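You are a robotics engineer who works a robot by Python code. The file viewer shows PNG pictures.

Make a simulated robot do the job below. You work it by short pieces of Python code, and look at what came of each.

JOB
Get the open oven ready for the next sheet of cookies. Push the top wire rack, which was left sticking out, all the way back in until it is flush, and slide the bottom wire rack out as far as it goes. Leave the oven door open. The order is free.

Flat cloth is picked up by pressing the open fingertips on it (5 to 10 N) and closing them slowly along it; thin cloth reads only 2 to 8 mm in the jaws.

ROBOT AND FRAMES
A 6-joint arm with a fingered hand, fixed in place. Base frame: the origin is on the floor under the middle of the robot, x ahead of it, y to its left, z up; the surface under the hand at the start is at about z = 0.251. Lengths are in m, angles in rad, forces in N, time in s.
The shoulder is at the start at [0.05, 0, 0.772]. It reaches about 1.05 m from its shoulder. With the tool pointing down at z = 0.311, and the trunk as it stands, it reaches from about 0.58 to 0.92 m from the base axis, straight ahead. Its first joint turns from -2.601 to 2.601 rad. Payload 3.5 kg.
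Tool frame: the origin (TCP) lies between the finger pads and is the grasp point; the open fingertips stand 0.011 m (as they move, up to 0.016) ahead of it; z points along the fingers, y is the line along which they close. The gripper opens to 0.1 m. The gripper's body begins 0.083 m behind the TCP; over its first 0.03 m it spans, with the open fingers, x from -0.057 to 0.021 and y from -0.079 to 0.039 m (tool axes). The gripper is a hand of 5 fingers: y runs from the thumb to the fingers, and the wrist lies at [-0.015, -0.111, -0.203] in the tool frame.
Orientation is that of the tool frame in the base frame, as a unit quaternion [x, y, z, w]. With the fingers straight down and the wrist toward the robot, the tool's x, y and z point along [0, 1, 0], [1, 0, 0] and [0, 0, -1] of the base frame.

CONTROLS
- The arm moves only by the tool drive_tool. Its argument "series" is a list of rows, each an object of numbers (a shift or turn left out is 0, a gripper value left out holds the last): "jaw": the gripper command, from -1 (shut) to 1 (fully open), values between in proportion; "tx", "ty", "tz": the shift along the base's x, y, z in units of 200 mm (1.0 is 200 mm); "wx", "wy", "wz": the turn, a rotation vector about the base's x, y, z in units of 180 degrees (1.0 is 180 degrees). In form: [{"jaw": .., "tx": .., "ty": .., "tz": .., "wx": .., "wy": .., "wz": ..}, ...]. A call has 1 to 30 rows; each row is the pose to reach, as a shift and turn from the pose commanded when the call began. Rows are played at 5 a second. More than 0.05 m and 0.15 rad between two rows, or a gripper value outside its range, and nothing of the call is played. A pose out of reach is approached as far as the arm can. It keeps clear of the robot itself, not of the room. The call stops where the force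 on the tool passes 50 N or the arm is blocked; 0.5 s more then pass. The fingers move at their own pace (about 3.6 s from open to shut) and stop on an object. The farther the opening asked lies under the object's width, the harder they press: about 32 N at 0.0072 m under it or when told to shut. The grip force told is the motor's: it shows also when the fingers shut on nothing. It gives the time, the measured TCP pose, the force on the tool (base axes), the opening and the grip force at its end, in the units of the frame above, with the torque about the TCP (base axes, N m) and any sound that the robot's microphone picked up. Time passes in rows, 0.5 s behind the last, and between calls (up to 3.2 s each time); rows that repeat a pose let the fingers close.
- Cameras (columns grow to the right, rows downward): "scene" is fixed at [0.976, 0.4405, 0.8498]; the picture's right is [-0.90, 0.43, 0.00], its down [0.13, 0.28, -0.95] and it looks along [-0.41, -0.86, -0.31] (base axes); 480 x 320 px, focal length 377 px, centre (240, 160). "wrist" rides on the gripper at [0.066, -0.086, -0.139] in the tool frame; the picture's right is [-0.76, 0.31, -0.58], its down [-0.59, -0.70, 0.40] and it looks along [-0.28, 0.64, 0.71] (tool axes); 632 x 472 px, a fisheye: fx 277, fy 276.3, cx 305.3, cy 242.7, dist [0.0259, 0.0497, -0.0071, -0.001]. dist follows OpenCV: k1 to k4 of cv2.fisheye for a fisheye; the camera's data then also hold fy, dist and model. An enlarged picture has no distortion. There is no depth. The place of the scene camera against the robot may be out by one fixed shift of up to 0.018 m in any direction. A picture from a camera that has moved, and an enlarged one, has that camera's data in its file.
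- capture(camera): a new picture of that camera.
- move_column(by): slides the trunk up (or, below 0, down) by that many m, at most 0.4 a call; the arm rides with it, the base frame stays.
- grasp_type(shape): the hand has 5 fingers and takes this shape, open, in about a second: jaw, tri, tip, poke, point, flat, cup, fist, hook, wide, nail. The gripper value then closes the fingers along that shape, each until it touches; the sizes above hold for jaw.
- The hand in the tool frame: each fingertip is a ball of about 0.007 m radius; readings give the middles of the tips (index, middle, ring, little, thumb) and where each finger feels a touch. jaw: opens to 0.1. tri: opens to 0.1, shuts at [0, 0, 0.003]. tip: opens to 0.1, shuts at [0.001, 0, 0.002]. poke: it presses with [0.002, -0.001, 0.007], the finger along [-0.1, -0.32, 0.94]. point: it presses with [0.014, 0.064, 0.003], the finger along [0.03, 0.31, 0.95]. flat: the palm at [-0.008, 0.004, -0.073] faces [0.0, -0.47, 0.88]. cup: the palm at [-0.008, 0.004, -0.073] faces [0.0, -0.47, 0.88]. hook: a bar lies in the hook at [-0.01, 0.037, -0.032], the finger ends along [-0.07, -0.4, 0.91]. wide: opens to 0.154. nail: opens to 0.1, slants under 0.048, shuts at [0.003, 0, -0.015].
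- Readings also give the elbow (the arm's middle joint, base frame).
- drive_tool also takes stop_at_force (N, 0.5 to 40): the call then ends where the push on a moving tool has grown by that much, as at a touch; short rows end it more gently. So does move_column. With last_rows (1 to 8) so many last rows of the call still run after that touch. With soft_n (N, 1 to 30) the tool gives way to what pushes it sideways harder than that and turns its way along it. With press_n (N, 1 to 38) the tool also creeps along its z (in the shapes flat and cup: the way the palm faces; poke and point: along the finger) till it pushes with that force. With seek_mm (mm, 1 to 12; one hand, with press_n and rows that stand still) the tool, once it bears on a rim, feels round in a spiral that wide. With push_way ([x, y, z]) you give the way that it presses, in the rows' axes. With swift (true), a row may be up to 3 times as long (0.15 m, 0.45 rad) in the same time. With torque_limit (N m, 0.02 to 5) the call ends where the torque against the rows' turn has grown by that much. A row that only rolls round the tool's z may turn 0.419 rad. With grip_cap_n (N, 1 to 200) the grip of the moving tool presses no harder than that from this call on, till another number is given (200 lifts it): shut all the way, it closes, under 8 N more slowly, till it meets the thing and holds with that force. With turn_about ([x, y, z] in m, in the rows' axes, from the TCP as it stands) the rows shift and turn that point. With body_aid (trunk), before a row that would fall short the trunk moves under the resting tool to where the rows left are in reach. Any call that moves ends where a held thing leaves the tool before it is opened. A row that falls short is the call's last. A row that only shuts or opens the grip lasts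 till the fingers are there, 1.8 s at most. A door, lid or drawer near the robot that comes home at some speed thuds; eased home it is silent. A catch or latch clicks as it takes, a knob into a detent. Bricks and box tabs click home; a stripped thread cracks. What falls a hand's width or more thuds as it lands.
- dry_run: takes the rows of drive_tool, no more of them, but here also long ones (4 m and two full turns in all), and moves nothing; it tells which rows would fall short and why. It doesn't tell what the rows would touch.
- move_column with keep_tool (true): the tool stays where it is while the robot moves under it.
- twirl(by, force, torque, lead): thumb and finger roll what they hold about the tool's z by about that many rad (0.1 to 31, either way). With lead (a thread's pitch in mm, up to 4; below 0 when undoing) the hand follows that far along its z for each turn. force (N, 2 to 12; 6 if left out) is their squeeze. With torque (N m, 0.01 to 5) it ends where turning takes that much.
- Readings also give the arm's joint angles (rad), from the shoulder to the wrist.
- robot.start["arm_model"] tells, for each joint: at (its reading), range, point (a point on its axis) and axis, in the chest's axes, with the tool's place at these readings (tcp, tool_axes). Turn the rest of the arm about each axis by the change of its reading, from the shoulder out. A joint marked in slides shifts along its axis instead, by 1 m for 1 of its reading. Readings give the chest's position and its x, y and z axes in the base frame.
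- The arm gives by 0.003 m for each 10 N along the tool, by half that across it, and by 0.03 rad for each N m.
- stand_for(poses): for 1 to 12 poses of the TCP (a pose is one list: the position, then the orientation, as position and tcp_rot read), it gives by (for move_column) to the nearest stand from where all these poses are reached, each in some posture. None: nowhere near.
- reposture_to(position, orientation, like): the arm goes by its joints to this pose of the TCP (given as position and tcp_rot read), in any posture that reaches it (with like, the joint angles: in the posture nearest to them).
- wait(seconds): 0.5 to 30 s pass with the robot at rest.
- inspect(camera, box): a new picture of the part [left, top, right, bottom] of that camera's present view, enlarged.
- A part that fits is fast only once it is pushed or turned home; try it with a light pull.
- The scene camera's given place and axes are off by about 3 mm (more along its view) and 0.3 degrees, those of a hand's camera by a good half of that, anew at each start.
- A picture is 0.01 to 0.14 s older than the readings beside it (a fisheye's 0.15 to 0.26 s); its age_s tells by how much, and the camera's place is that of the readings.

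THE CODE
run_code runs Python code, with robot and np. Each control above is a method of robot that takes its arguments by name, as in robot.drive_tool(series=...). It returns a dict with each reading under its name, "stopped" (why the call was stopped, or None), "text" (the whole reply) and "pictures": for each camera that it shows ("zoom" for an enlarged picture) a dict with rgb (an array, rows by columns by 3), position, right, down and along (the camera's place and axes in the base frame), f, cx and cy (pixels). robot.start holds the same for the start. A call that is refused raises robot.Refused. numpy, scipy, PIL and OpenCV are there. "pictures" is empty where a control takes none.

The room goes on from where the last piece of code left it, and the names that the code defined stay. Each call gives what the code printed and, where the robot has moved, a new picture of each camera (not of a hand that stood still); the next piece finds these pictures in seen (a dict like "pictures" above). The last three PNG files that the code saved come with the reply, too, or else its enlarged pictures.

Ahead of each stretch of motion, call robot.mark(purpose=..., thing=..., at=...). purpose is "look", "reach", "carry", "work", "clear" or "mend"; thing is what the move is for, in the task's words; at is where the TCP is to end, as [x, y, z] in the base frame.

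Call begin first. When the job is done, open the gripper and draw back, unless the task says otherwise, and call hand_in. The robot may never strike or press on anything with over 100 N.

Request:
begin()

```text
The code runs in /workdir/runs/start0.
time_s: 0.0
position: [0.7437, 0.0024, 0.7341]
tcp_rot: [0.707, 0.707, 0.0, 0.0]
force: [-0.2, 0.3, 0.0]
ft_torque: [0.0, -0.04, 0.0]
gripper_width: 0.0998
grasp_force: 0.1
shape: jaw
fingertips: [[0.0057, 0.0549, 0.0005], [-0.0108, 0.0577, 0.0041], [-0.028, 0.057, -0.0001], [-0.0429, 0.0531, -0.0204], [-0.0001, -0.0581, 0.0031]]
joint angles: [0.021, 1.85, 0.0, 0.126, 0.014, -1.204, -0.021]
elbow: [0.5352, -0.0118, 0.9101]
trunk travel left (down, up): [-0.267, 0.443]
chest position: [0.0005, 0.001, 0.771]
chest axes: [[1.0, -0.0004, -0.0008], [0.0004, 1.0, -0.0006], [0.0008, 0.0006, 1.0]]
at 0 s; pictures: scene, wrist
```

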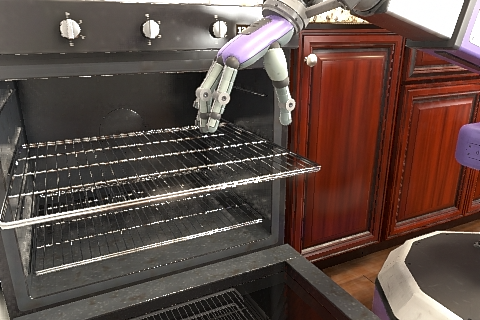

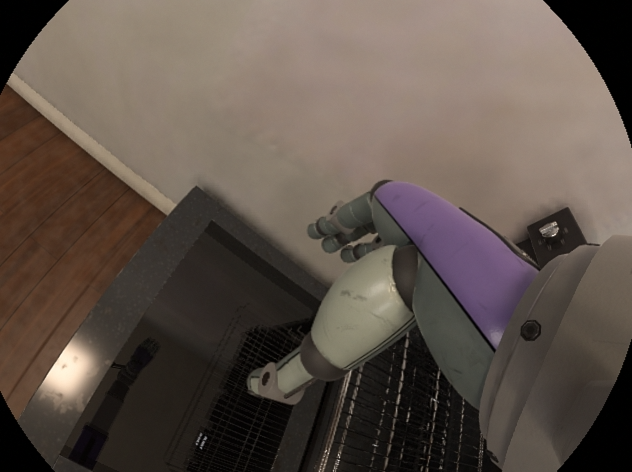

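```python
from PIL import Image
import json
s=robot.start
for k,v in s.items():
    if k not in('pictures','text'): print(k,v)
for k,p in s['pictures'].items():
    print(k,{a:b for a,b in p.items() if a!='rgb'})
Image.fromarray(s['pictures']['scene']['rgb']).resize((1440,960),Image.LANCZOS).save('s.png')
Image.fromarray(s['pictures']['wrist']['rgb']).resize((1264,944),Image.LANCZOS).save('w.png')
r=robot.inspect(camera='scene',box=[0,100,340,320])
print(r['text']); z=r['pictures']['zoom']; print({a:b for a,b in z.items() if a!='rgb'},z['rgb'].shape)
Image.fromarray(z['rgb']).save('z.png')
```

```text
stopped None
time_s 0.0
position [0.7437, 0.0024, 0.7341]
tcp_rot [0.707, 0.707, 0.0, 0.0]
force [-0.2, 0.3, 0.0]
ft_torque [0.0, -0.04, 0.0]
gripper_width 0.0998
grasp_force 0.1
shape jaw
fingertips [[0.0057, 0.0549, 0.0005], [-0.0108, 0.0577, 0.0041], [-0.028, 0.057, -0.0001], [-0.0429, 0.0531, -0.0204], [-0.0001, -0.0581, 0.0031]]
joint angles [0.021, 1.85, 0.0, 0.126, 0.014, -1.204, -0.021]
elbow [0.5352, -0.0118, 0.9101]
trunk travel left (down, up) [-0.267, 0.443]
chest position [0.0005, 0.001, 0.771]
chest axes [[1.0, -0.0004, -0.0008], [0.0004, 1.0, -0.0006], [0.0008, 0.0006, 1.0]]
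arm_model {'at': [0.02129, 1.85022, 0.0, 0.12549, 0.01361, -1.20445, -0.02147], 'range': [[-2.56563, 2.56563], [0.66323, 2.40855], [0.0, 0.0], [0.0, 0.33161], [-2.86234, 2.86234], [-2.00713, 2.00713], [-3.00197, 3.00197]], 'point': [[0.0495, -0.0004, -0.1296], [0.0494, -0.0005, 0.0004], [0.3952, -0.0079, 0.0999], [0.5349, -0.0109, 0.1401], [0.5349, -0.0109, 0.1401], [0.631, -0.013, 0.1678], [0.6702, -0.013, 0.1159]], 'axis': [[0.0008, 0.0006, -1.0], [-0.0213, -0.9998, -0.0007], [0.0, 0.0, 0.0], [0.9608, -0.0207, 0.2765], [0.9608, -0.0207, 0.2765], [-0.0176, -0.9998, -0.0137], [0.6025, 0.0003, -0.7981]], 'slides': [False, False, False, True, False, False, False], 'tcp': [0.7424, 0.0021, -0.0351], 'tool_axes': [[0.0004, 1.0, 0.0007], [1.0, -0.0004, 0.0009], [0.0009, 0.0007, -1.0]]}
scene {'position': array([0.976 , 0.4405, 0.8498]), 'right': array([-0.902 ,  0.4318,  0.    ]), 'down': array([ 0.1342,  0.2803, -0.9505]), 'along': array([-0.4104, -0.8573, -0.3107]), 'f': 376.7, 'cx': 240.0, 'cy': 160.0, 'age_s': 0.021}
wrist {'position': array([0.6565, 0.0685, 0.8743]), 'right': array([ 0.306 , -0.7569,  0.5774]), 'down': array([-0.7046, -0.588 , -0.3971]), 'along': array([ 0.6402, -0.2854, -0.7133]), 'f': 277.0, 'cx': 305.3, 'cy': 242.7, 'fy': 276.3, 'dist': array([ 0.0259,  0.0497, -0.0071, -0.001 ]), 'model': 'fisheye', 'age_s': 0.187}
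1.41 times; it has an f, cx and cy of its own
{'position': array([0.976 , 0.4405, 0.8498]), 'right': array([-0.902 ,  0.4318,  0.    ]), 'down': array([ 0.1342,  0.2803, -0.9505]), 'along': array([-0.4104, -0.8573, -0.3107]), 'f': 531.8, 'cx': 338.8, 'cy': 94.1, 'age_s': 0.021} (320, 480, 3)
at 0 s; pictures: s.png, w.png, z.png
```

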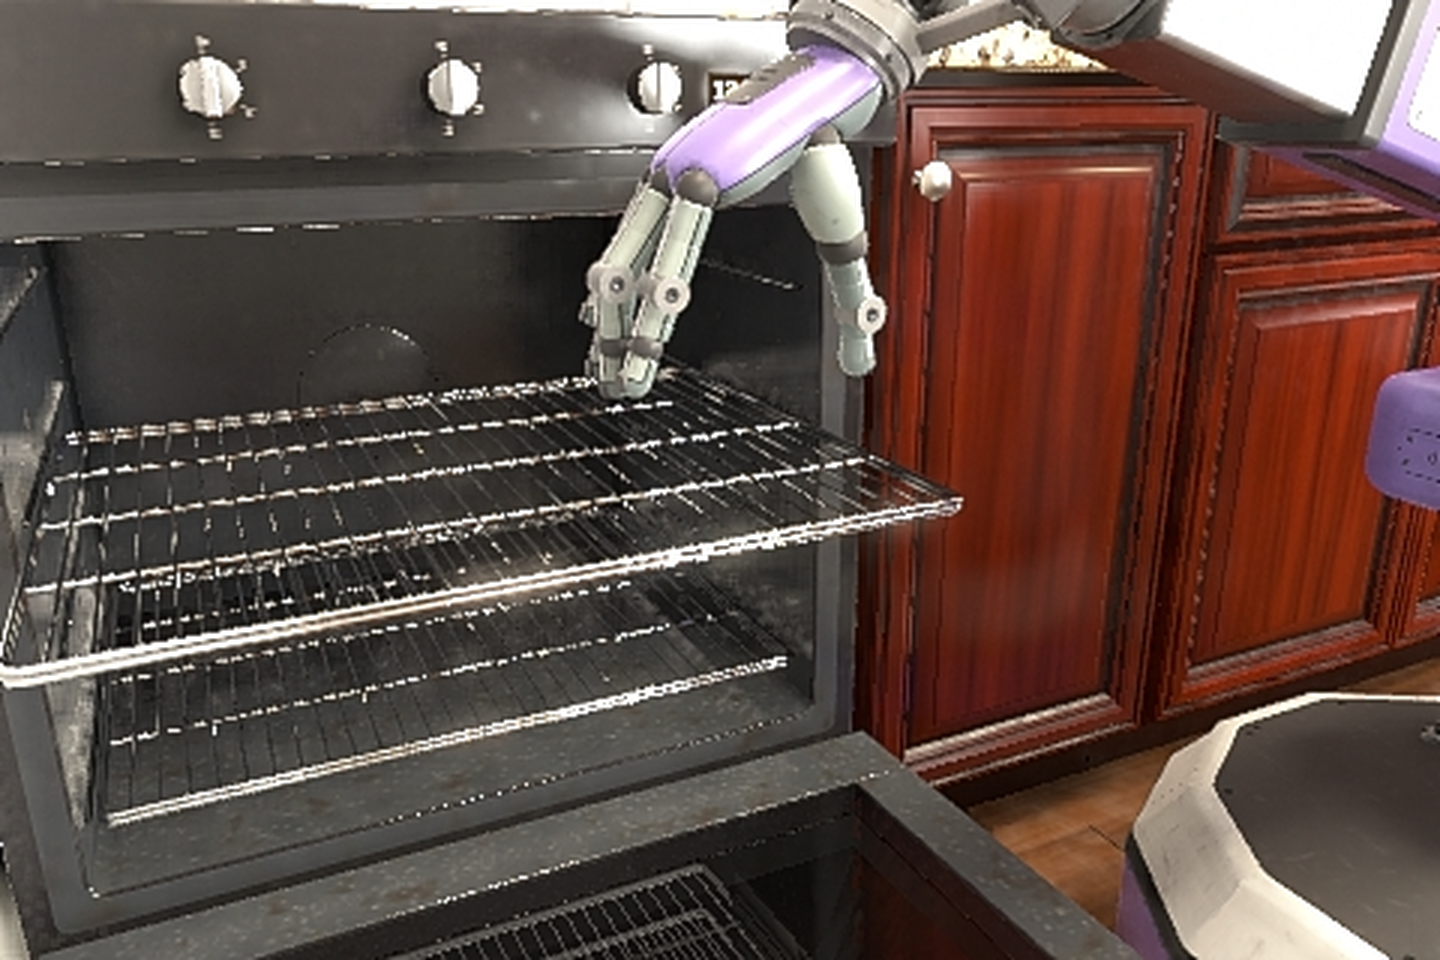

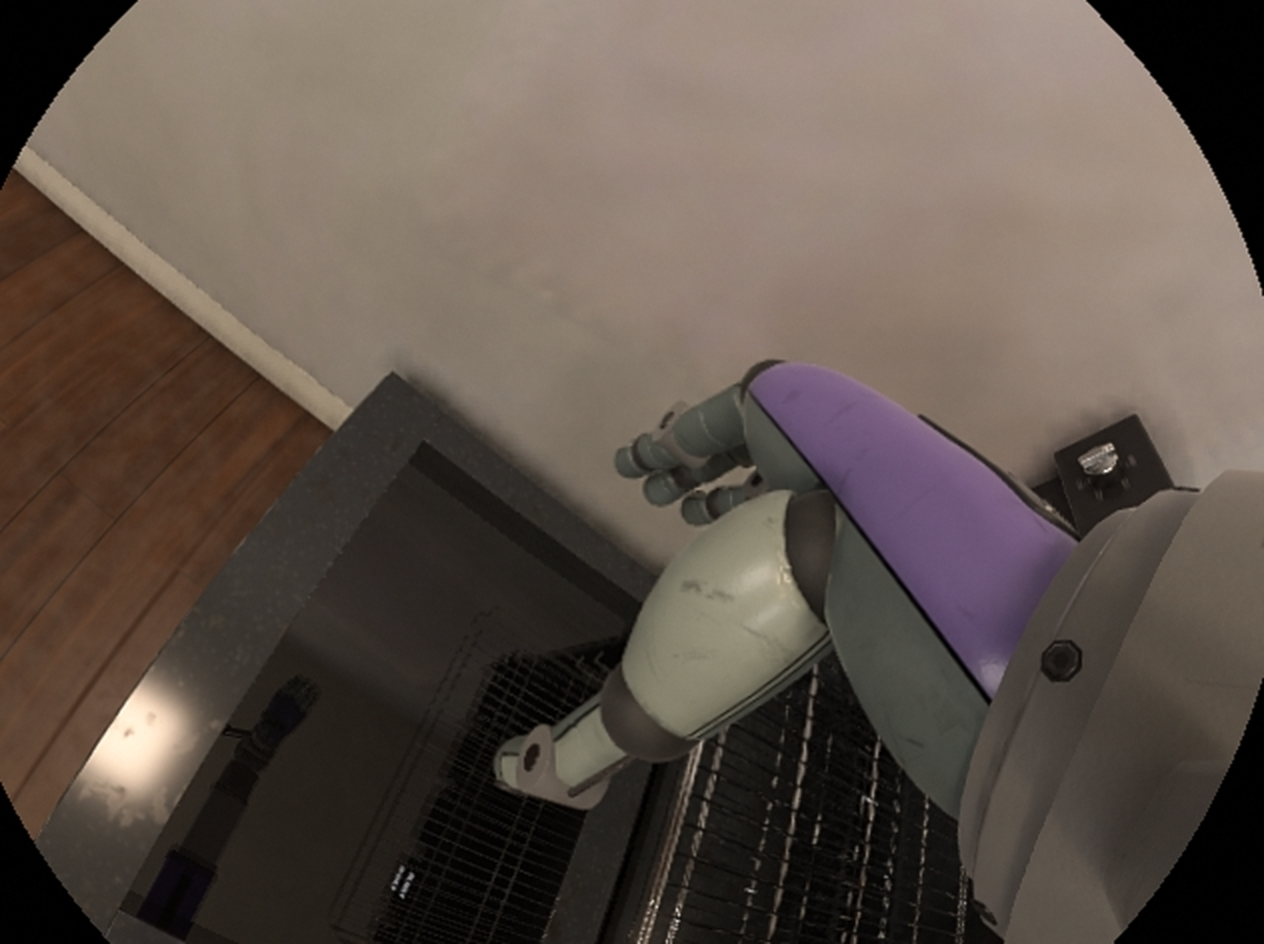

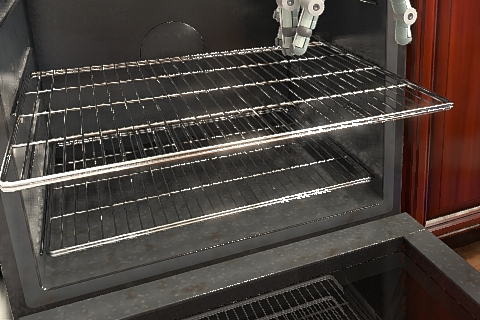

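```python
def mosaic(cam,box,n,m):
    l,t,r,b=box; w=(r-l)/n; h=(b-t)/m
    rows=[]
    for j in range(m):
        row=[]
        for i in range(n):
            z=robot.inspect(camera=cam,box=[l+i*w,t+j*h,l+(i+1)*w,t+(j+1)*h])['pictures']['zoom']
            row.append(z['rgb'])
        rows.append(np.hstack(row))
    return np.vstack(rows),z
M,z=mosaic('scene',[0,0,480,320],5,5)
print(M.shape,{a:b for a,b in z.items() if a!='rgb'})
M0=M
Image.fromarray(M[500:1600,0:1000]).save('a.png')
Image.fromarray(M[500:1600,800:1800]).save('b.png')
Image.fromarray(M[0:800,0:1600]).save('c.png')
```

```text
(1600, 2400, 3) {'position': array([0.976 , 0.4405, 0.8498]), 'right': array([-0.902 ,  0.4318,  0.    ]), 'down': array([ 0.1342,  0.2803, -0.9505]), 'along': array([-0.4104, -0.8573, -0.3107]), 'f': 1883.6, 'cx': -720.0, 'cy': -480.0, 'age_s': 0.021}
at 0 s; pictures: a.png, b.png, c.png
```

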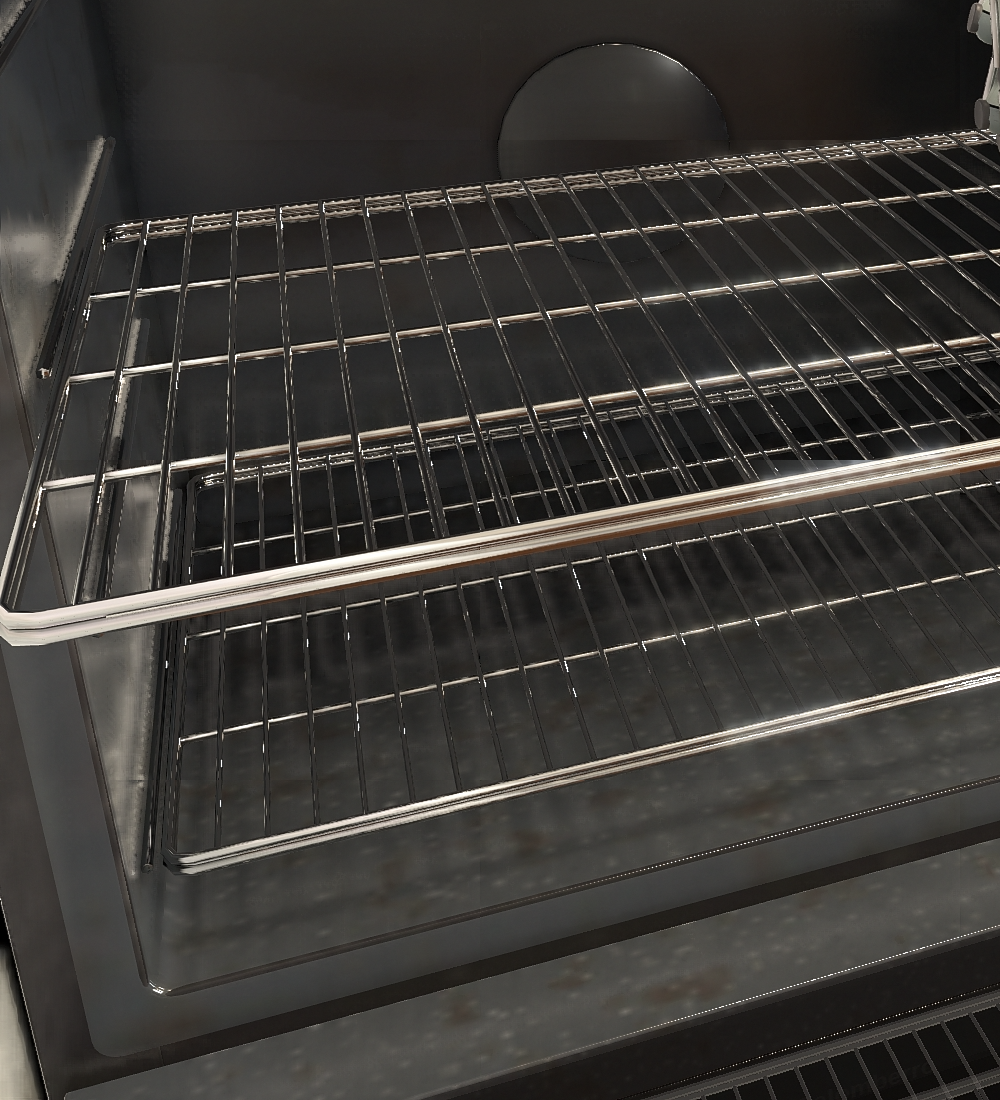

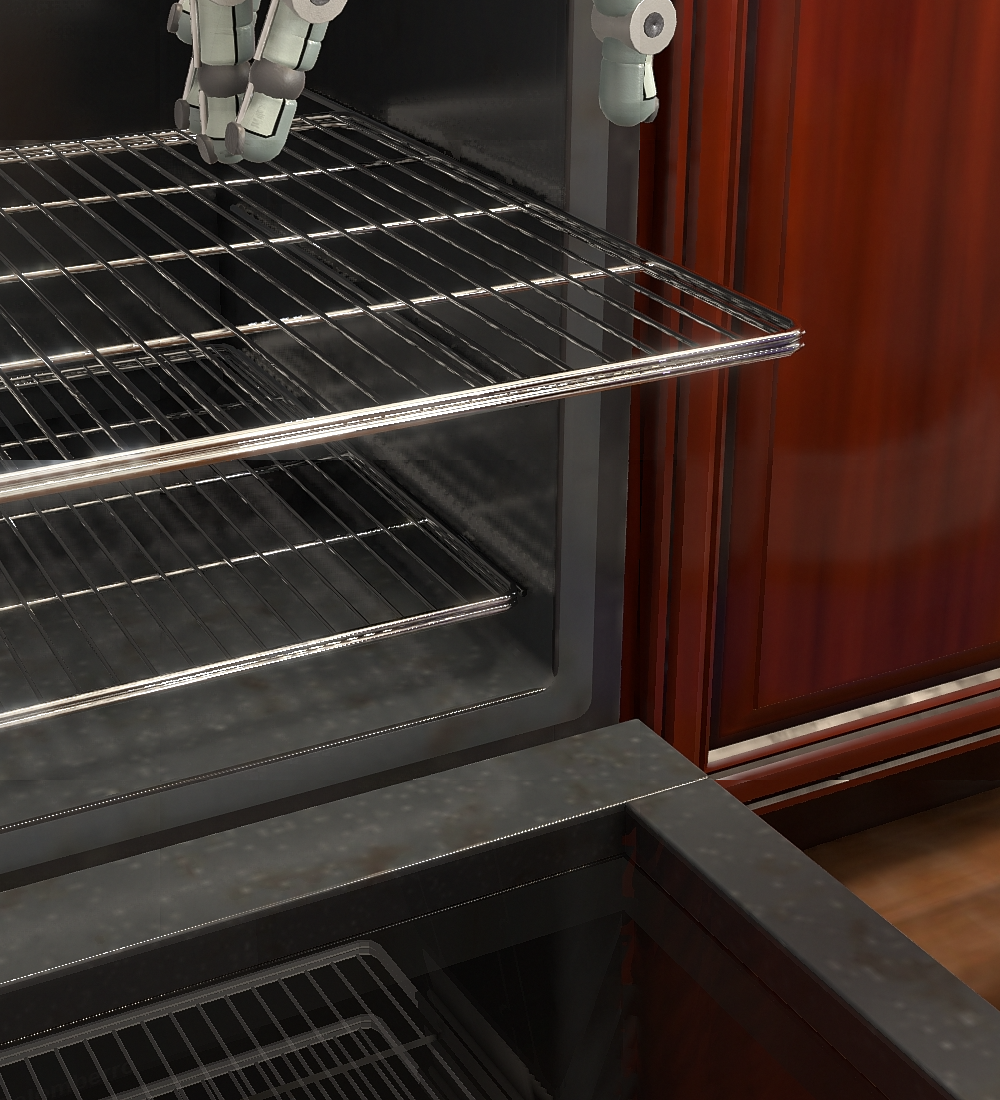

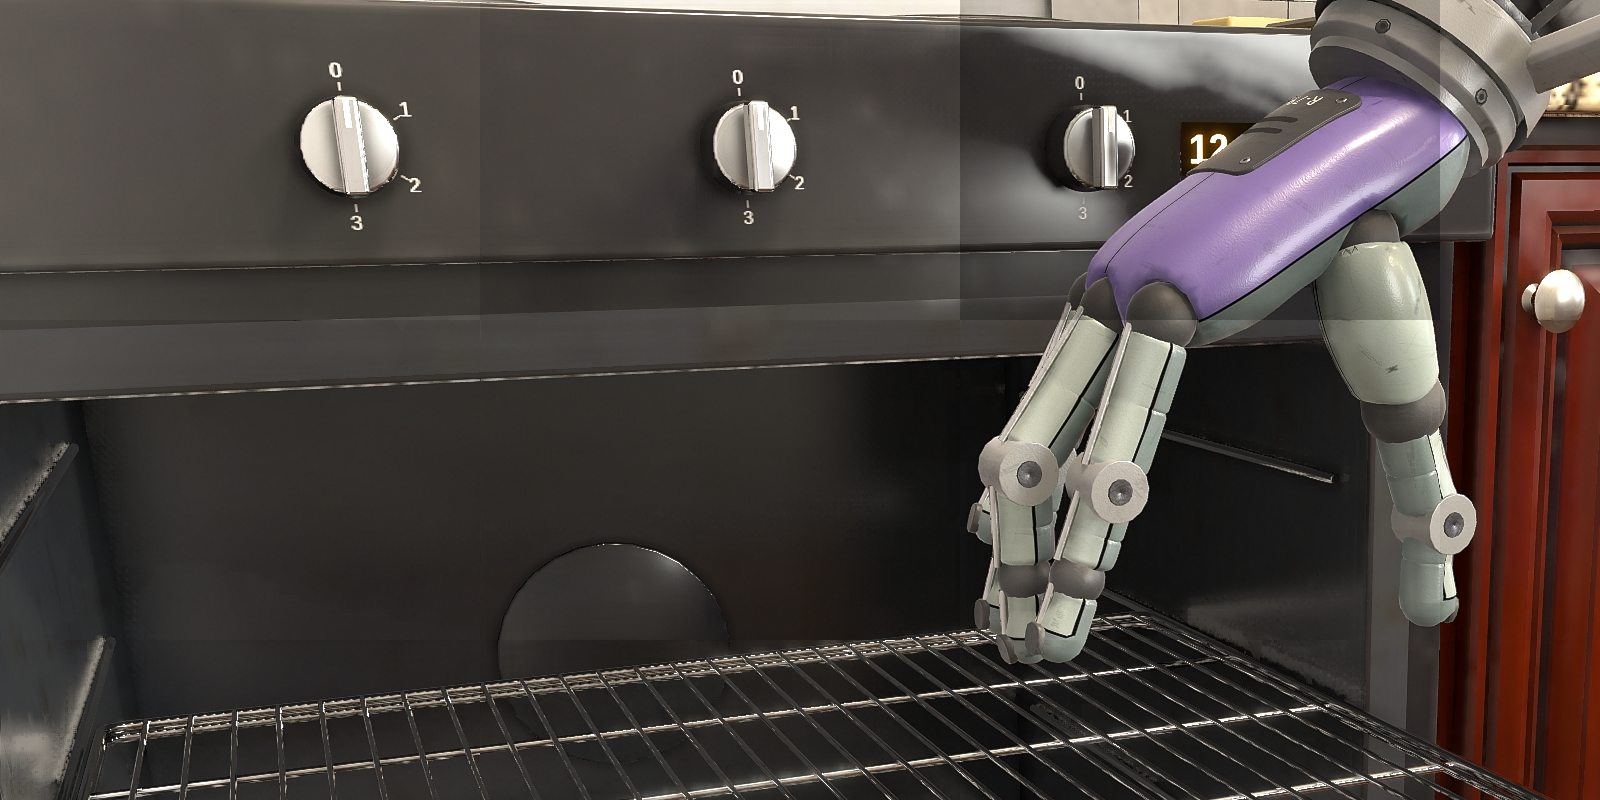

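```python
import cv2
Z={}
for n,b in [('w1',[280,310,500,472]),('w2',[500,185,610,265]),('w3',[130,150,330,300])]:
    z=robot.inspect(camera='wrist',box=b)['pictures']['zoom']; Z[n]=z
    print(n,{a:b for a,b in z.items() if a!='rgb'},z['rgb'].shape)
    im=(255*(z['rgb']/255.)**0.6).astype(np.uint8)
    Image.fromarray(im).resize((im.shape[1]*2,im.shape[0]*2),Image.LANCZOS).save(n+'.png')
```

```text
w1 {'position': array([0.6565, 0.0685, 0.8743]), 'right': array([ 0.306 , -0.7569,  0.5774]), 'down': array([-0.7046, -0.588 , -0.3971]), 'along': array([ 0.6402, -0.2854, -0.7133]), 'f': 546.6, 'cx': 62.1, 'cy': -88.5, 'age_s': 0.187} (632, 632, 3)
w2 {'position': array([0.6565, 0.0685, 0.8743]), 'right': array([ 0.306 , -0.7569,  0.5774]), 'down': array([-0.7046, -0.588 , -0.3971]), 'along': array([ 0.6402, -0.2854, -0.7133]), 'f': 740.2, 'cx': -608.7, 'cy': 388.8, 'age_s': 0.187} (632, 632, 3)
w3 {'position': array([0.6565, 0.0685, 0.8743]), 'right': array([ 0.306 , -0.7569,  0.5774]), 'down': array([-0.7046, -0.588 , -0.3971]), 'along': array([ 0.6402, -0.2854, -0.7133]), 'f': 756.0, 'cx': 561.9, 'cy': 374.8, 'age_s': 0.187} (632, 632, 3)
at 0 s; pictures: w1.png, w2.png, w3.png
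```

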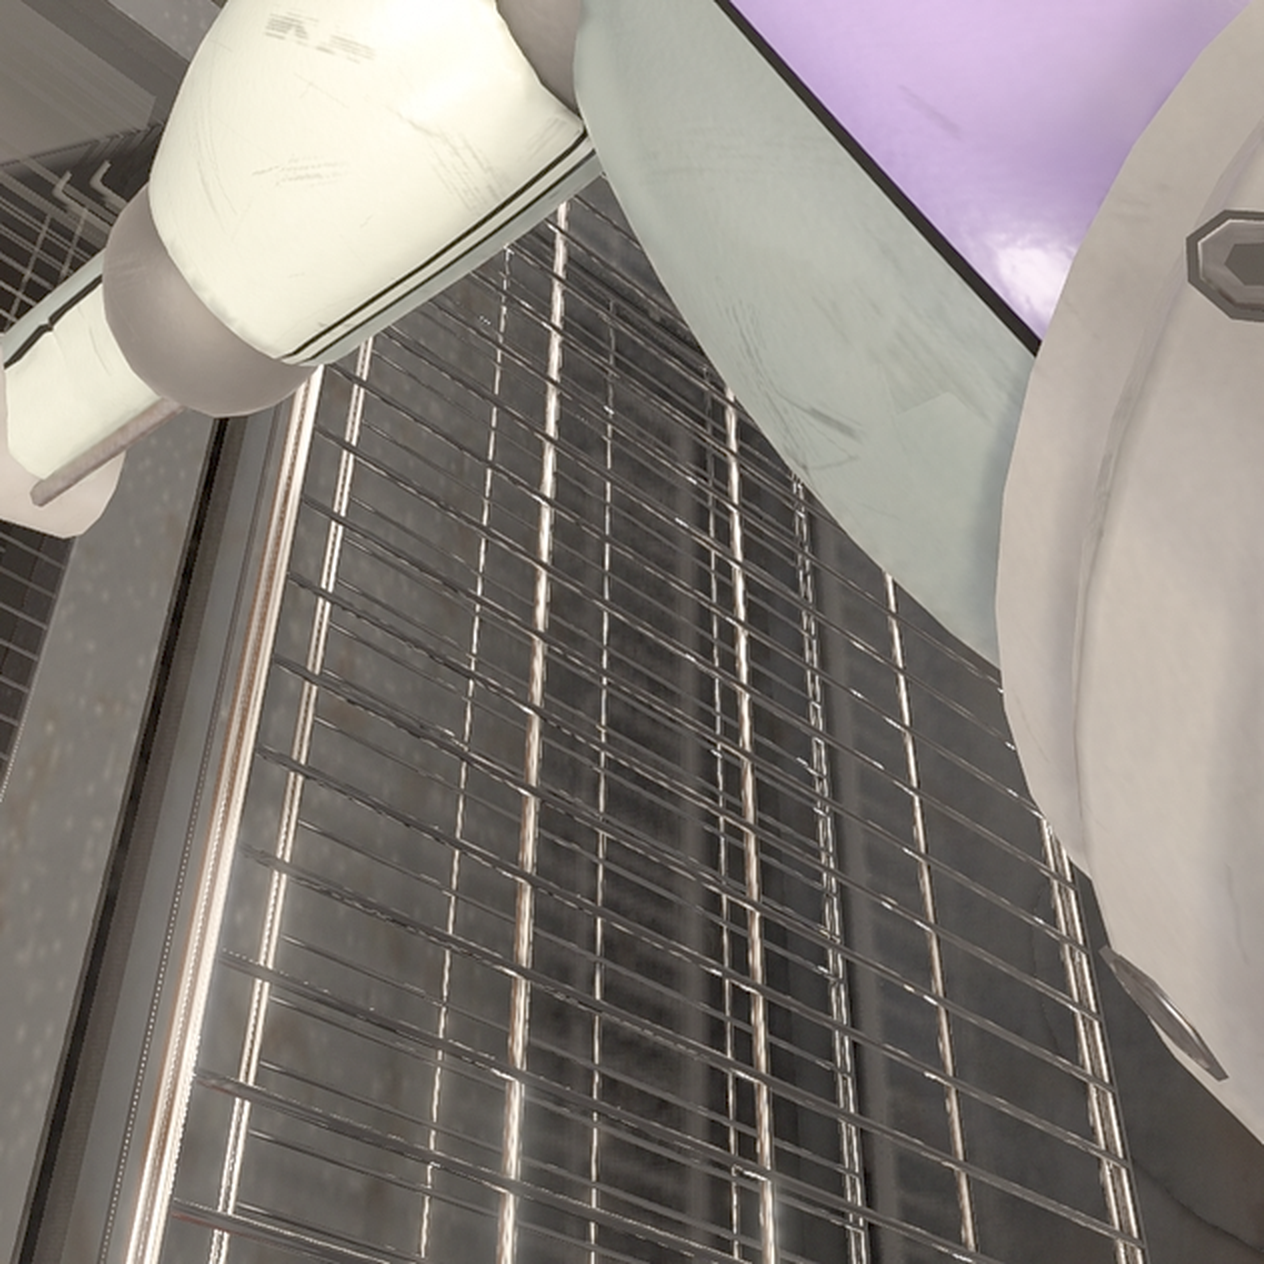

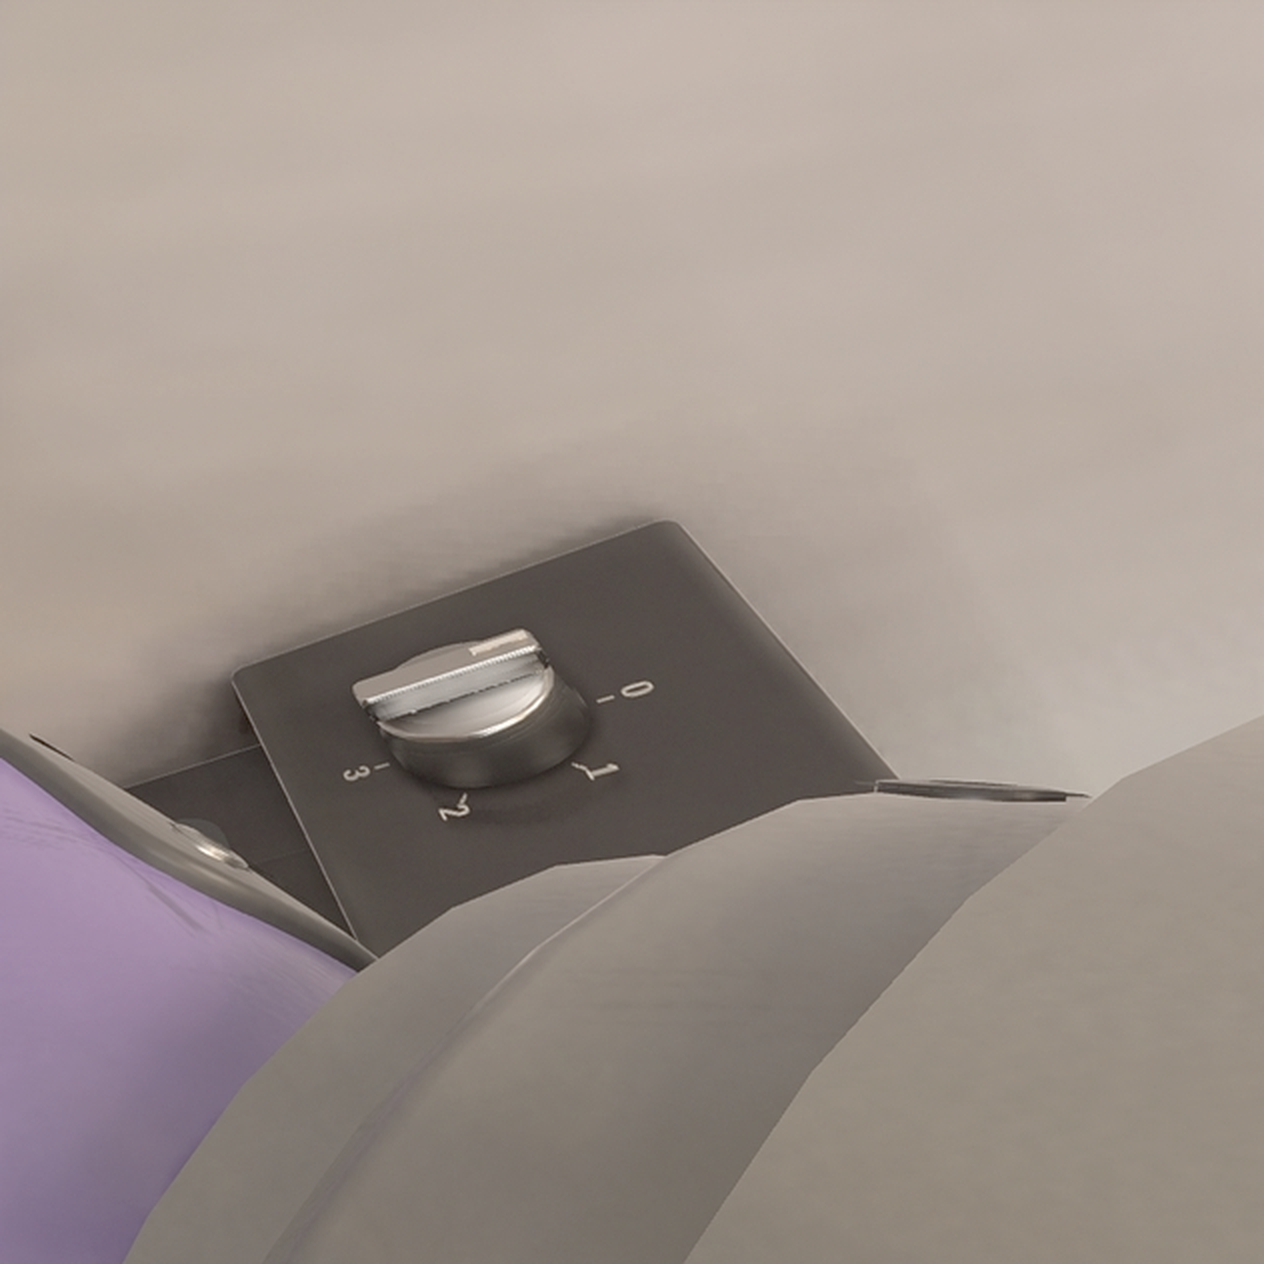

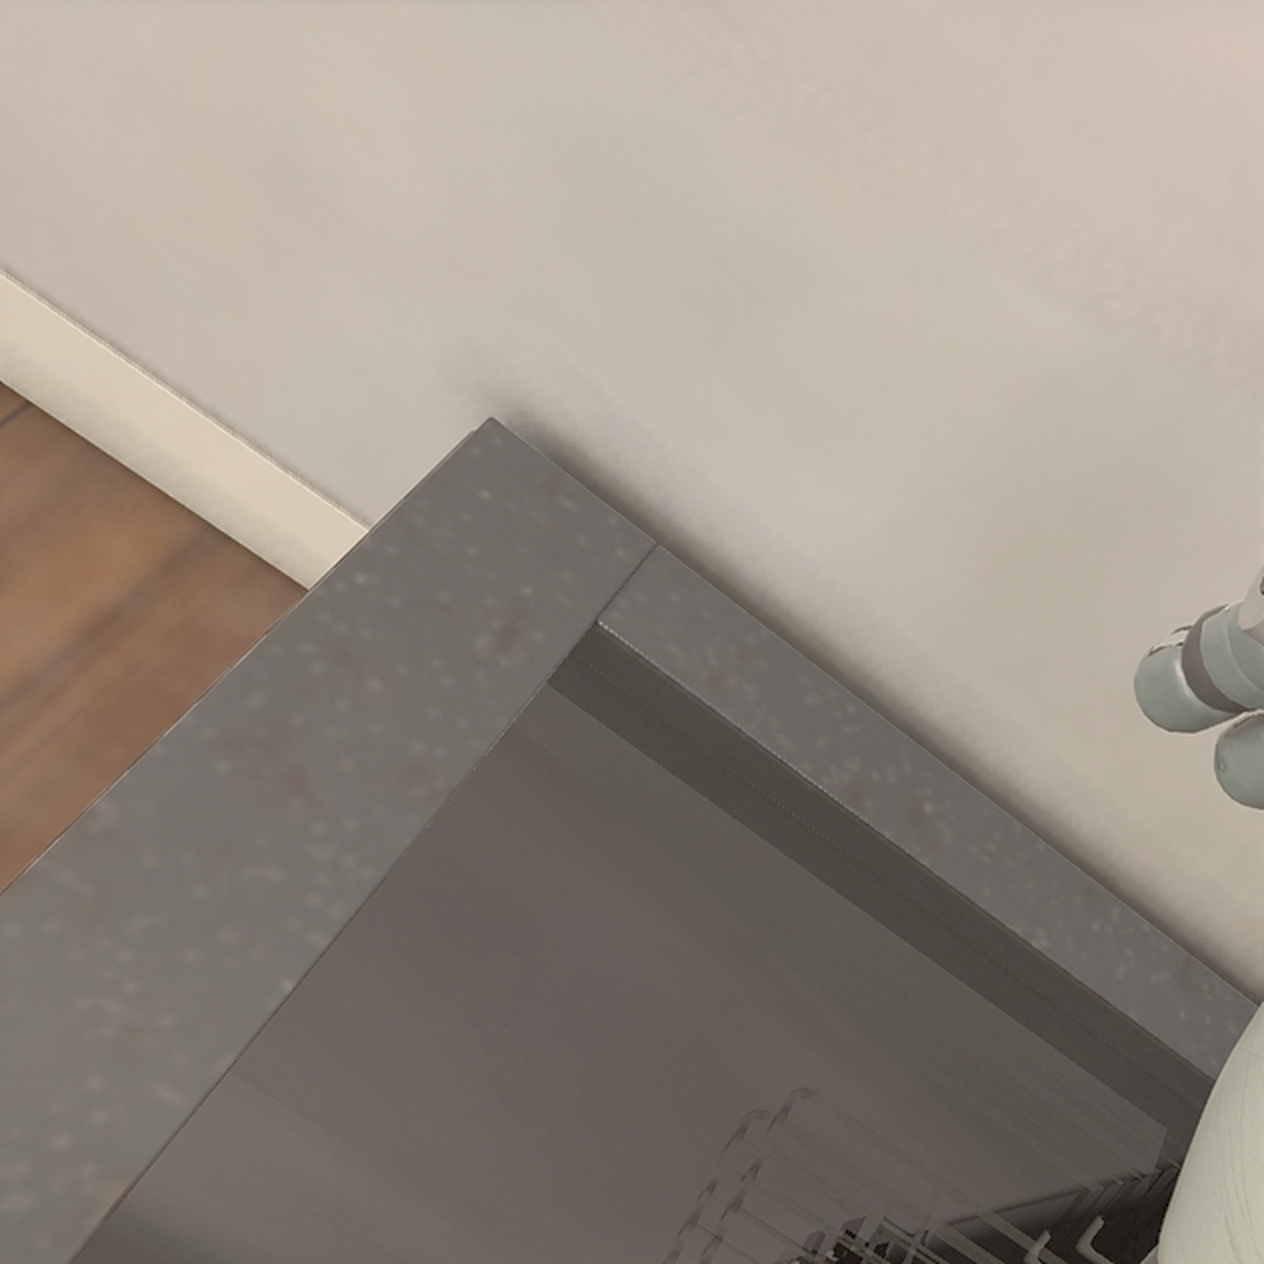

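```python
from scipy.spatial.transform import Rotation as Rot
SC=dict(s['pictures']['scene']); SC5=dict(SC,f=1883.6,cx=1200.,cy=800.)
def ray(c,u,v):
    d=c['along']+c['right']*(u-c['cx'])/c['f']+c['down']*(v-c['cy'])/c['f']
    return np.array(c['position']),d/np.linalg.norm(d)
def proj(c,P):
    d=np.array(P)-c['position']; z=d@c['along']
    return np.stack([c['cx']+c['f']*(d@c['right'])/z,c['cy']+c['f']*(d@c['down'])/z],-1)
def hit(c,u,v,ax,val):
    o,d=ray(c,u,v); return o+d*(val-o[ax])/d[ax]
def tri(rs):
    A=sum(np.eye(3)-np.outer(d,d) for o,d in rs); b=sum((np.eye(3)-np.outer(d,d))@o for o,d in rs)
    P=np.linalg.solve(A,b); return P,[np.linalg.norm(np.cross(P-o,d)) for o,d in rs]
def line(c1,p1,c2,p2):
    o,a=ray(c2,*p2[0]);_,b=ray(c2,*p2[1]); n=np.cross(a,b)
    out=[]
    for p in p1:
        o1,d=ray(c1,*p); out.append(o1+d*((o-o1)@n)/(d@n))
    return np.array(out)
def x2(c): return dict(c,f=c['f']*2,cx=c['cx']*2,cy=c['cy']*2)
np.set_printoptions(precision=4,suppress=True)
W1,W2,W3=[x2(Z[k]) for k in('w1','w2','w3')]
R0=Rot.from_quat(s['tcp_rot']); tips=R0.apply(s['fingertips'])+s['position']
print(proj(SC5,tips))
print('top front',line(SC5,[(100,1118),(1500,855)],W1,[(311,380),(146,1250)]))
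print('top cross1',line(SC5,[(100,978),(1400,772)],W1,[(560,220),(506,1250)]))
print('top cross2',line(SC5,[(100,875),(1300,709)],W1,[(731,410),(769,1250)]))
print('top back',line(SC5,[(150,728),(1100,622)],W1,[(1055,850),(1130,1250)]))
print('bot front',line(SC5,[(200,1361),(1290,1105)],W1,[(365,350),(219,1250)]))
print('bot cross1',line(SC5,[(200,1236),(1210,1024)],W1,[(508,270),(425,1250)]))
print('bot back',line(SC5,[(220,980),(1000,853)],W1,[(800,490),(857,1250)]))
print('sill',line(SC5,[(200,1484),(1330,1192)],W1,[(211,680),(106,1250)]))
print('door rear',line(SC5,[(100,1586),(1430,1221)],W1,[(213,420),(19,1250)]))
for a,b in [((335,70),(637,689)),((357,223),(356,773)),((405,109),(603,770)),((415,185),(455,812))]:
    print(tri([ray(SC5,*a),ray(W2,*b)]))
for z in (.251,.28,.3): print(hit(W3,492,417,2,z),hit(W3,1260,1003,2,z),hit(W3,0,890,2,z))
print('wall',hit(W3,0,382,2,0),hit(W3,308,588,2,0))
```

```text
[[1095.156   664.2663]
 [1061.3363  664.9902]
 [1039.8631  635.5798]
 [1031.7144  550.4793]
 [1457.6101  626.8583]]
top front [[ 1.06   -0.2015  0.565 ]
 [ 0.5288 -0.1939  0.5746]]
top cross1 [[ 1.0669 -0.3225  0.5676]
 [ 0.5059 -0.314   0.5755]]
top cross2 [[ 1.0746 -0.4492  0.5675]
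 [ 0.4992 -0.4295  0.5781]]
top back [[ 1.0642 -0.6797  0.5726]
 [ 0.5163 -0.6705  0.5792]]
bot front [[ 1.0731 -0.4574  0.3183]
 [ 0.4904 -0.4494  0.3273]]
bot cross1 [[ 1.0764 -0.59    0.3145]
 [ 0.4815 -0.5774  0.3249]]
bot back [[ 1.0729 -0.9857  0.3071]
 [ 0.5006 -0.9287  0.3337]]
sill [[ 1.0756 -0.3965  0.2924]
 [ 0.4642 -0.4447  0.2646]]
door rear [[ 1.1222 -0.4013  0.2499]
 [ 0.4171 -0.4048  0.2537]]
(array([ 0.9471, -0.2582,  0.884 ]), [np.float64(0.0004565979597613372), np.float64(0.00045659795976134553)])
(array([ 0.9469, -0.2582,  0.8413]), [np.float64(0.003489116688230076), np.float64(0.0034891166882298438)])
(array([ 0.928 , -0.2544,  0.8734]), [np.float64(0.0005284807686520537), np.float64(0.0005284807686519597)])
(array([ 0.9279, -0.2548,  0.8521]), [np.float64(0.002527444221427725), np.float64(0.002527444221427739)])
[1.1361 0.1837 0.251 ] [ 1.1272 -0.3187  0.251 ] [0.8401 0.1861 0.251 ]
[1.1138 0.1783 0.28  ] [ 1.1053 -0.3007  0.28  ] [0.8315 0.1807 0.28  ]
[1.0984 0.1746 0.3   ] [ 1.0902 -0.2882  0.3   ] [0.8256 0.1769 0.3   ]
wall [1.1447 0.4197 0.    ] [1.1463 0.2339 0.    ]
at 0 s; pictures: none, as the robot has not moved
```

```python
from scipy.optimize import least_squares
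def adj(c,t,w):
    R=Rot.from_rotvec(w); return dict(c,position=c['position']+t,right=R.apply(c['right']),down=R.apply(c['down']),along=R.apply(c['along']))
L={'tf':([(100,1118),(1500,855)],[(311,380),(146,1250)]),
't1':([(100,978),(1400,772)],[(560,220),(506,1250)]),
't2':([(100,875),(1300,709)],[(731,410),(769,1250)]),
'tb':([(150,728),(1100,622)],[(1055,850),(1130,1250)]),
'bf':([(200,1361),(1290,1105)],[(365,350),(219,1250)]),
'b1':([(200,1236),(1210,1024)],[(508,270),(425,1250)]),
'dr':([(100,1586),(1430,1221)],[(213,420),(19,1250)])}
def res(p):
    sc=adj(SC5,p[:3],p[3:6]); w=adj(W1,p[6:9],p[9:12]); yaw=p[12]
    e=np.array([np.cos(yaw),np.sin(yaw),0])
    r=list(p[:3]/.01)+list(p[3:6]/.004)+list(p[6:9]/.002)+list(p[9:12]/.003)+[yaw/.03]
    r+=list((proj(sc,tips[[0,4]])-[[1062,637],[1427,599]]).ravel()/5)
    for i,(k,(a,b)) in enumerate(L.items()):
        z={'t':p[13],'b':p[14],'d':.251}[k[0]]
        P=np.array([.78,p[15+i],z])
        for c,ps in((sc,a),(w,b)):
            for q in ps:
                o,d=ray(c,*q); n=np.cross(P-o,e); r.append(d@n/np.linalg.norm(n)*c['f']/2)
    return r
f=least_squares(res,[0]*13+[.57,.32,-.2,-.32,-.44,-.67,-.45,-.58,-.4]); print(f.x,f.cost); print(np.round(f.fun,1))
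SCa=adj(SC5,f.x[:3],f.x[3:6])
print(hit(SCa,0,1120,2,f.x[13]),hit(SCa,1600,840,2,f.x[13]),hit(SCa,170,1360,2,f.x[14]),hit(SCa,1315,1100,2,f.x[14]))
for y in(-.40,-.42):
  print(y,[hit(SCa,*q,1,y) for q in [(150,1490),(1355,1188),(0,401),(1000,356),(0,272),(1050,252),(335,70),(738,77),(1080,83),(1490,240)]])
```

```text
[-0.0116 -0.0054 -0.009  -0.0021 -0.0053 -0.002  -0.      0.0016 -0.0005
  0.002   0.0011  0.0007  0.0048  0.5624  0.3169 -0.2007 -0.3258 -0.4517
 -0.7029 -0.455  -0.5811 -0.3995] 7.24422865774926
[-1.2 -0.5 -0.9 -0.5 -1.3 -0.5 -0.   0.8 -0.3  0.7  0.4  0.2  0.2 -0.7
  0.3  1.1  0.3 -1.1  1.   0.3 -0.1 -0.2  0.2  0.  -0.   0.1  0.2  0.2
 -0.4  0.1  0.5 -0.4 -0.1  0.7 -0.2 -0.1 -0.5  0.1 -0.9  0.7  0.  -0.1
 -0.6 -0.2  0.9]
[ 1.0756 -0.2098  0.5624] [ 0.4629 -0.2006  0.5624] [ 1.0743 -0.4624  0.3169] [ 0.4626 -0.4552  0.3169]
-0.4 [array([ 1.0842, -0.4   ,  0.2913]), array([ 0.4663, -0.4   ,  0.2864]), array([ 1.0582, -0.4   ,  0.7665]), array([ 0.6646, -0.4   ,  0.7663]), array([ 1.0502, -0.4   ,  0.8125]), array([ 0.6386, -0.4   ,  0.8115]), array([ 0.9279, -0.4   ,  0.8837]), array([ 0.7747, -0.4   ,  0.8838]), array([ 0.6219, -0.4   ,  0.8838]), array([ 0.3993, -0.4   ,  0.8127])]
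-0.42 [array([ 1.0871, -0.42  ,  0.2782]), array([ 0.4543, -0.42  ,  0.2731]), array([ 1.0605, -0.42  ,  0.7647]), array([ 0.6574, -0.42  ,  0.7645]), array([ 1.0522, -0.42  ,  0.8118]), array([ 0.6308, -0.42  ,  0.8108]), array([ 0.927 , -0.42  ,  0.8848]), array([ 0.7701, -0.42  ,  0.8848]), array([ 0.6137, -0.42  ,  0.8849]), array([ 0.3857, -0.42  ,  0.812 ])]
at 0 s; pictures: none, as the robot has not moved
```

```python
for n,q in dict(tip=(1062,637),dip=(1078,580),pip=(1108,488),mcp=(1160,315)).items():
    print(n,R0.inv().apply(hit(SCa,*q,1,.008)-s['position']))
for n,q in dict(tip=(1427,599),ip=(1425,522),mcp=(1402,410),cmc=(1365,230)).items():
    print('thumb',n,R0.inv().apply(hit(SCa,*q,1,.003)-s['position']))
print([hit(SCa,u,v+500,2,.319)[0].round(4) for u,v in [(218,846),(267,835),(317,823),(365,812),(412,801),(458,790),(505,779),(549,768),(594,757),(636,748),(678,738),(720,729),(761,718),(801,710),(840,700),(878,691)]])
def Rt(tilt):
    a=np.radians(tilt); z=np.array([0,-np.sin(a),-np.cos(a)]); x=np.array([1.,0,0])
    return Rot.from_matrix(np.stack([x,np.cross(z,x),z],1))
cmdP=np.array(s['position']); cmdR=R0
def row(P,R,jaw=None):
    d=(np.array(P)-cmdP)/.2; w=(R*cmdR.inv()).as_rotvec()/np.pi
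    r=dict(zip(['tx','ty','tz','wx','wy','wz'],map(float,[*d,*w])))
    if jaw is not None: r['jaw']=float(jaw)
    return r
for X in(.73,.75,.77):
    R=Rt(12)
    print(X,robot.dry_run(series=[row(p,R) for p in [(X,-.14,.54),(X,-.44,.54),(X,-.38,.52),(X,-.42,.37),(X,-.455,.35),(X,-.455,.305),(X,-.08,.305),(X,-.08,.4)]])['text'])
```

```text
tip [0.0056 0.0539 0.0002]
dip [ 0.0056  0.0492 -0.0137]
pip [ 0.0056  0.0407 -0.0358]
mcp [ 0.0056  0.0261 -0.0765]
thumb tip [ 0.0006 -0.0558  0.0022]
thumb ip [ 0.0006 -0.0543 -0.0191]
thumb mcp [ 0.0006 -0.0461 -0.0495]
thumb cmc [ 0.0006 -0.0337 -0.0952]
[np.float64(1.0537), np.float64(1.0326), np.float64(1.0107), np.float64(0.9892), np.float64(0.9678), np.float64(0.9464), np.float64(0.9242), np.float64(0.9028), np.float64(0.8806), np.float64(0.8597), np.float64(0.8382), np.float64(0.8166), np.float64(0.7946), np.float64(0.7734), np.float64(0.7517), np.float64(0.7305)]
0.73 every row is in reach
fingertips at the last pose, as now bent (base frame): [[0.735, -0.134, 0.413], [0.718, -0.136, 0.41], [0.701, -0.136, 0.414], [0.686, -0.127, 0.433], [0.729, -0.024, 0.387]]
0.75 every row is in reach
fingertips at the last pose, as now bent (base frame): [[0.755, -0.134, 0.413], [0.738, -0.136, 0.41], [0.721, -0.136, 0.414], [0.706, -0.127, 0.433], [0.749, -0.024, 0.387]]
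0.77 every row is in reach
fingertips at the last pose, as now bent (base frame): [[0.775, -0.134, 0.413], [0.758, -0.136, 0.41], [0.741, -0.136, 0.414], [0.726, -0.127, 0.433], [0.769, -0.024, 0.387]]
at 0 s; pictures: scene, wrist
```

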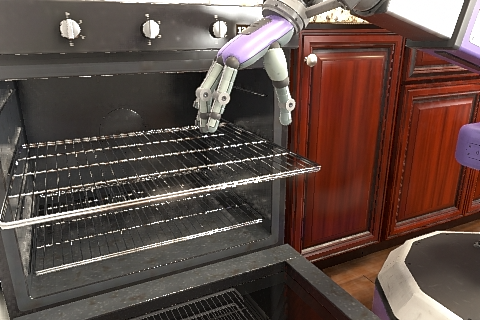

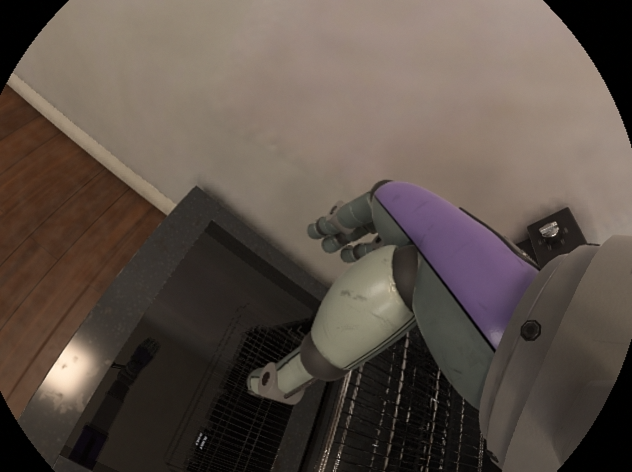

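```python
from scipy.spatial.transform import Slerp
def show(r):
    for k in('stopped','time_s','position','tcp_rot','force','ft_torque','gripper_width','grasp_force'): pass
    print(r['text'])
def play(poses,**kw):
    global cmdP,cmdR
    r=robot.drive_tool(series=[row(*p) for p in poses],**kw)
    if r['stopped']: cmdP=np.array(r['position']); cmdR=Rot.from_quat(r['tcp_rot'])
    else: cmdP=np.array(poses[-1][0],float); cmdR=poses[-1][1]
    show(r); return r
def ease(n): 
    t=np.arange(1,n+1)/n; return t*t*(3-2*t)
def seg(P,R,n,jaw=None):
    sl=Slerp([0,1],Rot.concatenate([cmdR,R]))
    return [(cmdP+(np.array(P)-cmdP)*t,sl(min(t,1)),jaw) for t in ease(n)]
RW=Rt(12); P=[.775,-.155,.538]
robot.mark(purpose='reach',thing='top wire rack',at=P)
r=play(seg(P,RW,18,-.85))
```

```text
time_s: 4.6
position: [0.773, -0.155, 0.5401]
tcp_rot: [0.994, 0.0, 0.002, 0.106]
force: [0.4, 0.9, -0.5]
ft_torque: [0.0, -0.02, 0.02]
gripper_width: 0.0063
grasp_force: 0.0
shape: jaw
fingertips: [[0.0062, 0.0105, 0.0039], [-0.0109, 0.0113, 0.0041], [-0.0267, 0.0123, 0.0011], [-0.0433, 0.013, -0.0105], [0.0002, -0.0129, 0.0031]]
joint angles: [0.005, 1.492, 0.0, 0.23, -0.859, -1.515, 1.628]
elbow: [0.6575, -0.002, 0.7237]
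joints allow a turn about the tool's z of: [0.873, -3.665]
trunk travel left (down, up): [-0.267, 0.443]
chest position: [0.0007, 0.0009, 0.771]
chest axes: [[1.0, 0.0, -0.001], [0.0, 1.0, -0.0006], [0.001, 0.0006, 1.0]]
at 5 s; pictures: scene, wrist
```

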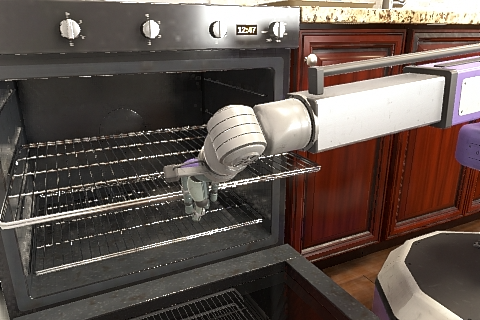

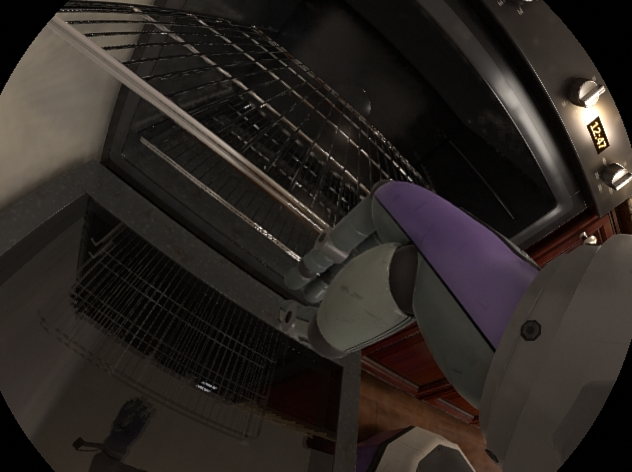

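```python
def zoom(cam,box,name,g=.6,lines=(),pts=()):
    z=robot.inspect(camera=cam,box=box)['pictures']['zoom']
    im=(255*(z['rgb']/255.)**g).astype(np.uint8)
    im=np.array(Image.fromarray(im).resize((im.shape[1]*2,im.shape[0]*2),Image.LANCZOS)); c=x2(z)
    for y,zz in lines:
        for x in np.arange(.46,1.09,.02):
            u=proj(c,[x,y,zz]); cv2.circle(im,(int(u[0]),int(u[1])),2,(0,255,0),-1)
    for p in pts:
        u=proj(c,p); cv2.circle(im,(int(u[0]),int(u[1])),3,(255,0,0),-1)
    Image.fromarray(im).save(name+'.png'); return c
def tipsw(r): return Rot.from_quat(r['tcp_rot']).apply(r['fingertips'])+r['position']
A1=zoom('wrist',[160,110,360,330],'a',lines=[(-.2007,.5624),(-.455,.317)],pts=tipsw(r))
A2=zoom('wrist',[545,60,632,200],'b')
A3=zoom('scene',[190,5,295,75],'c',g=1)
```

```text
at 5 s; pictures: a.png, b.png, c.png
```

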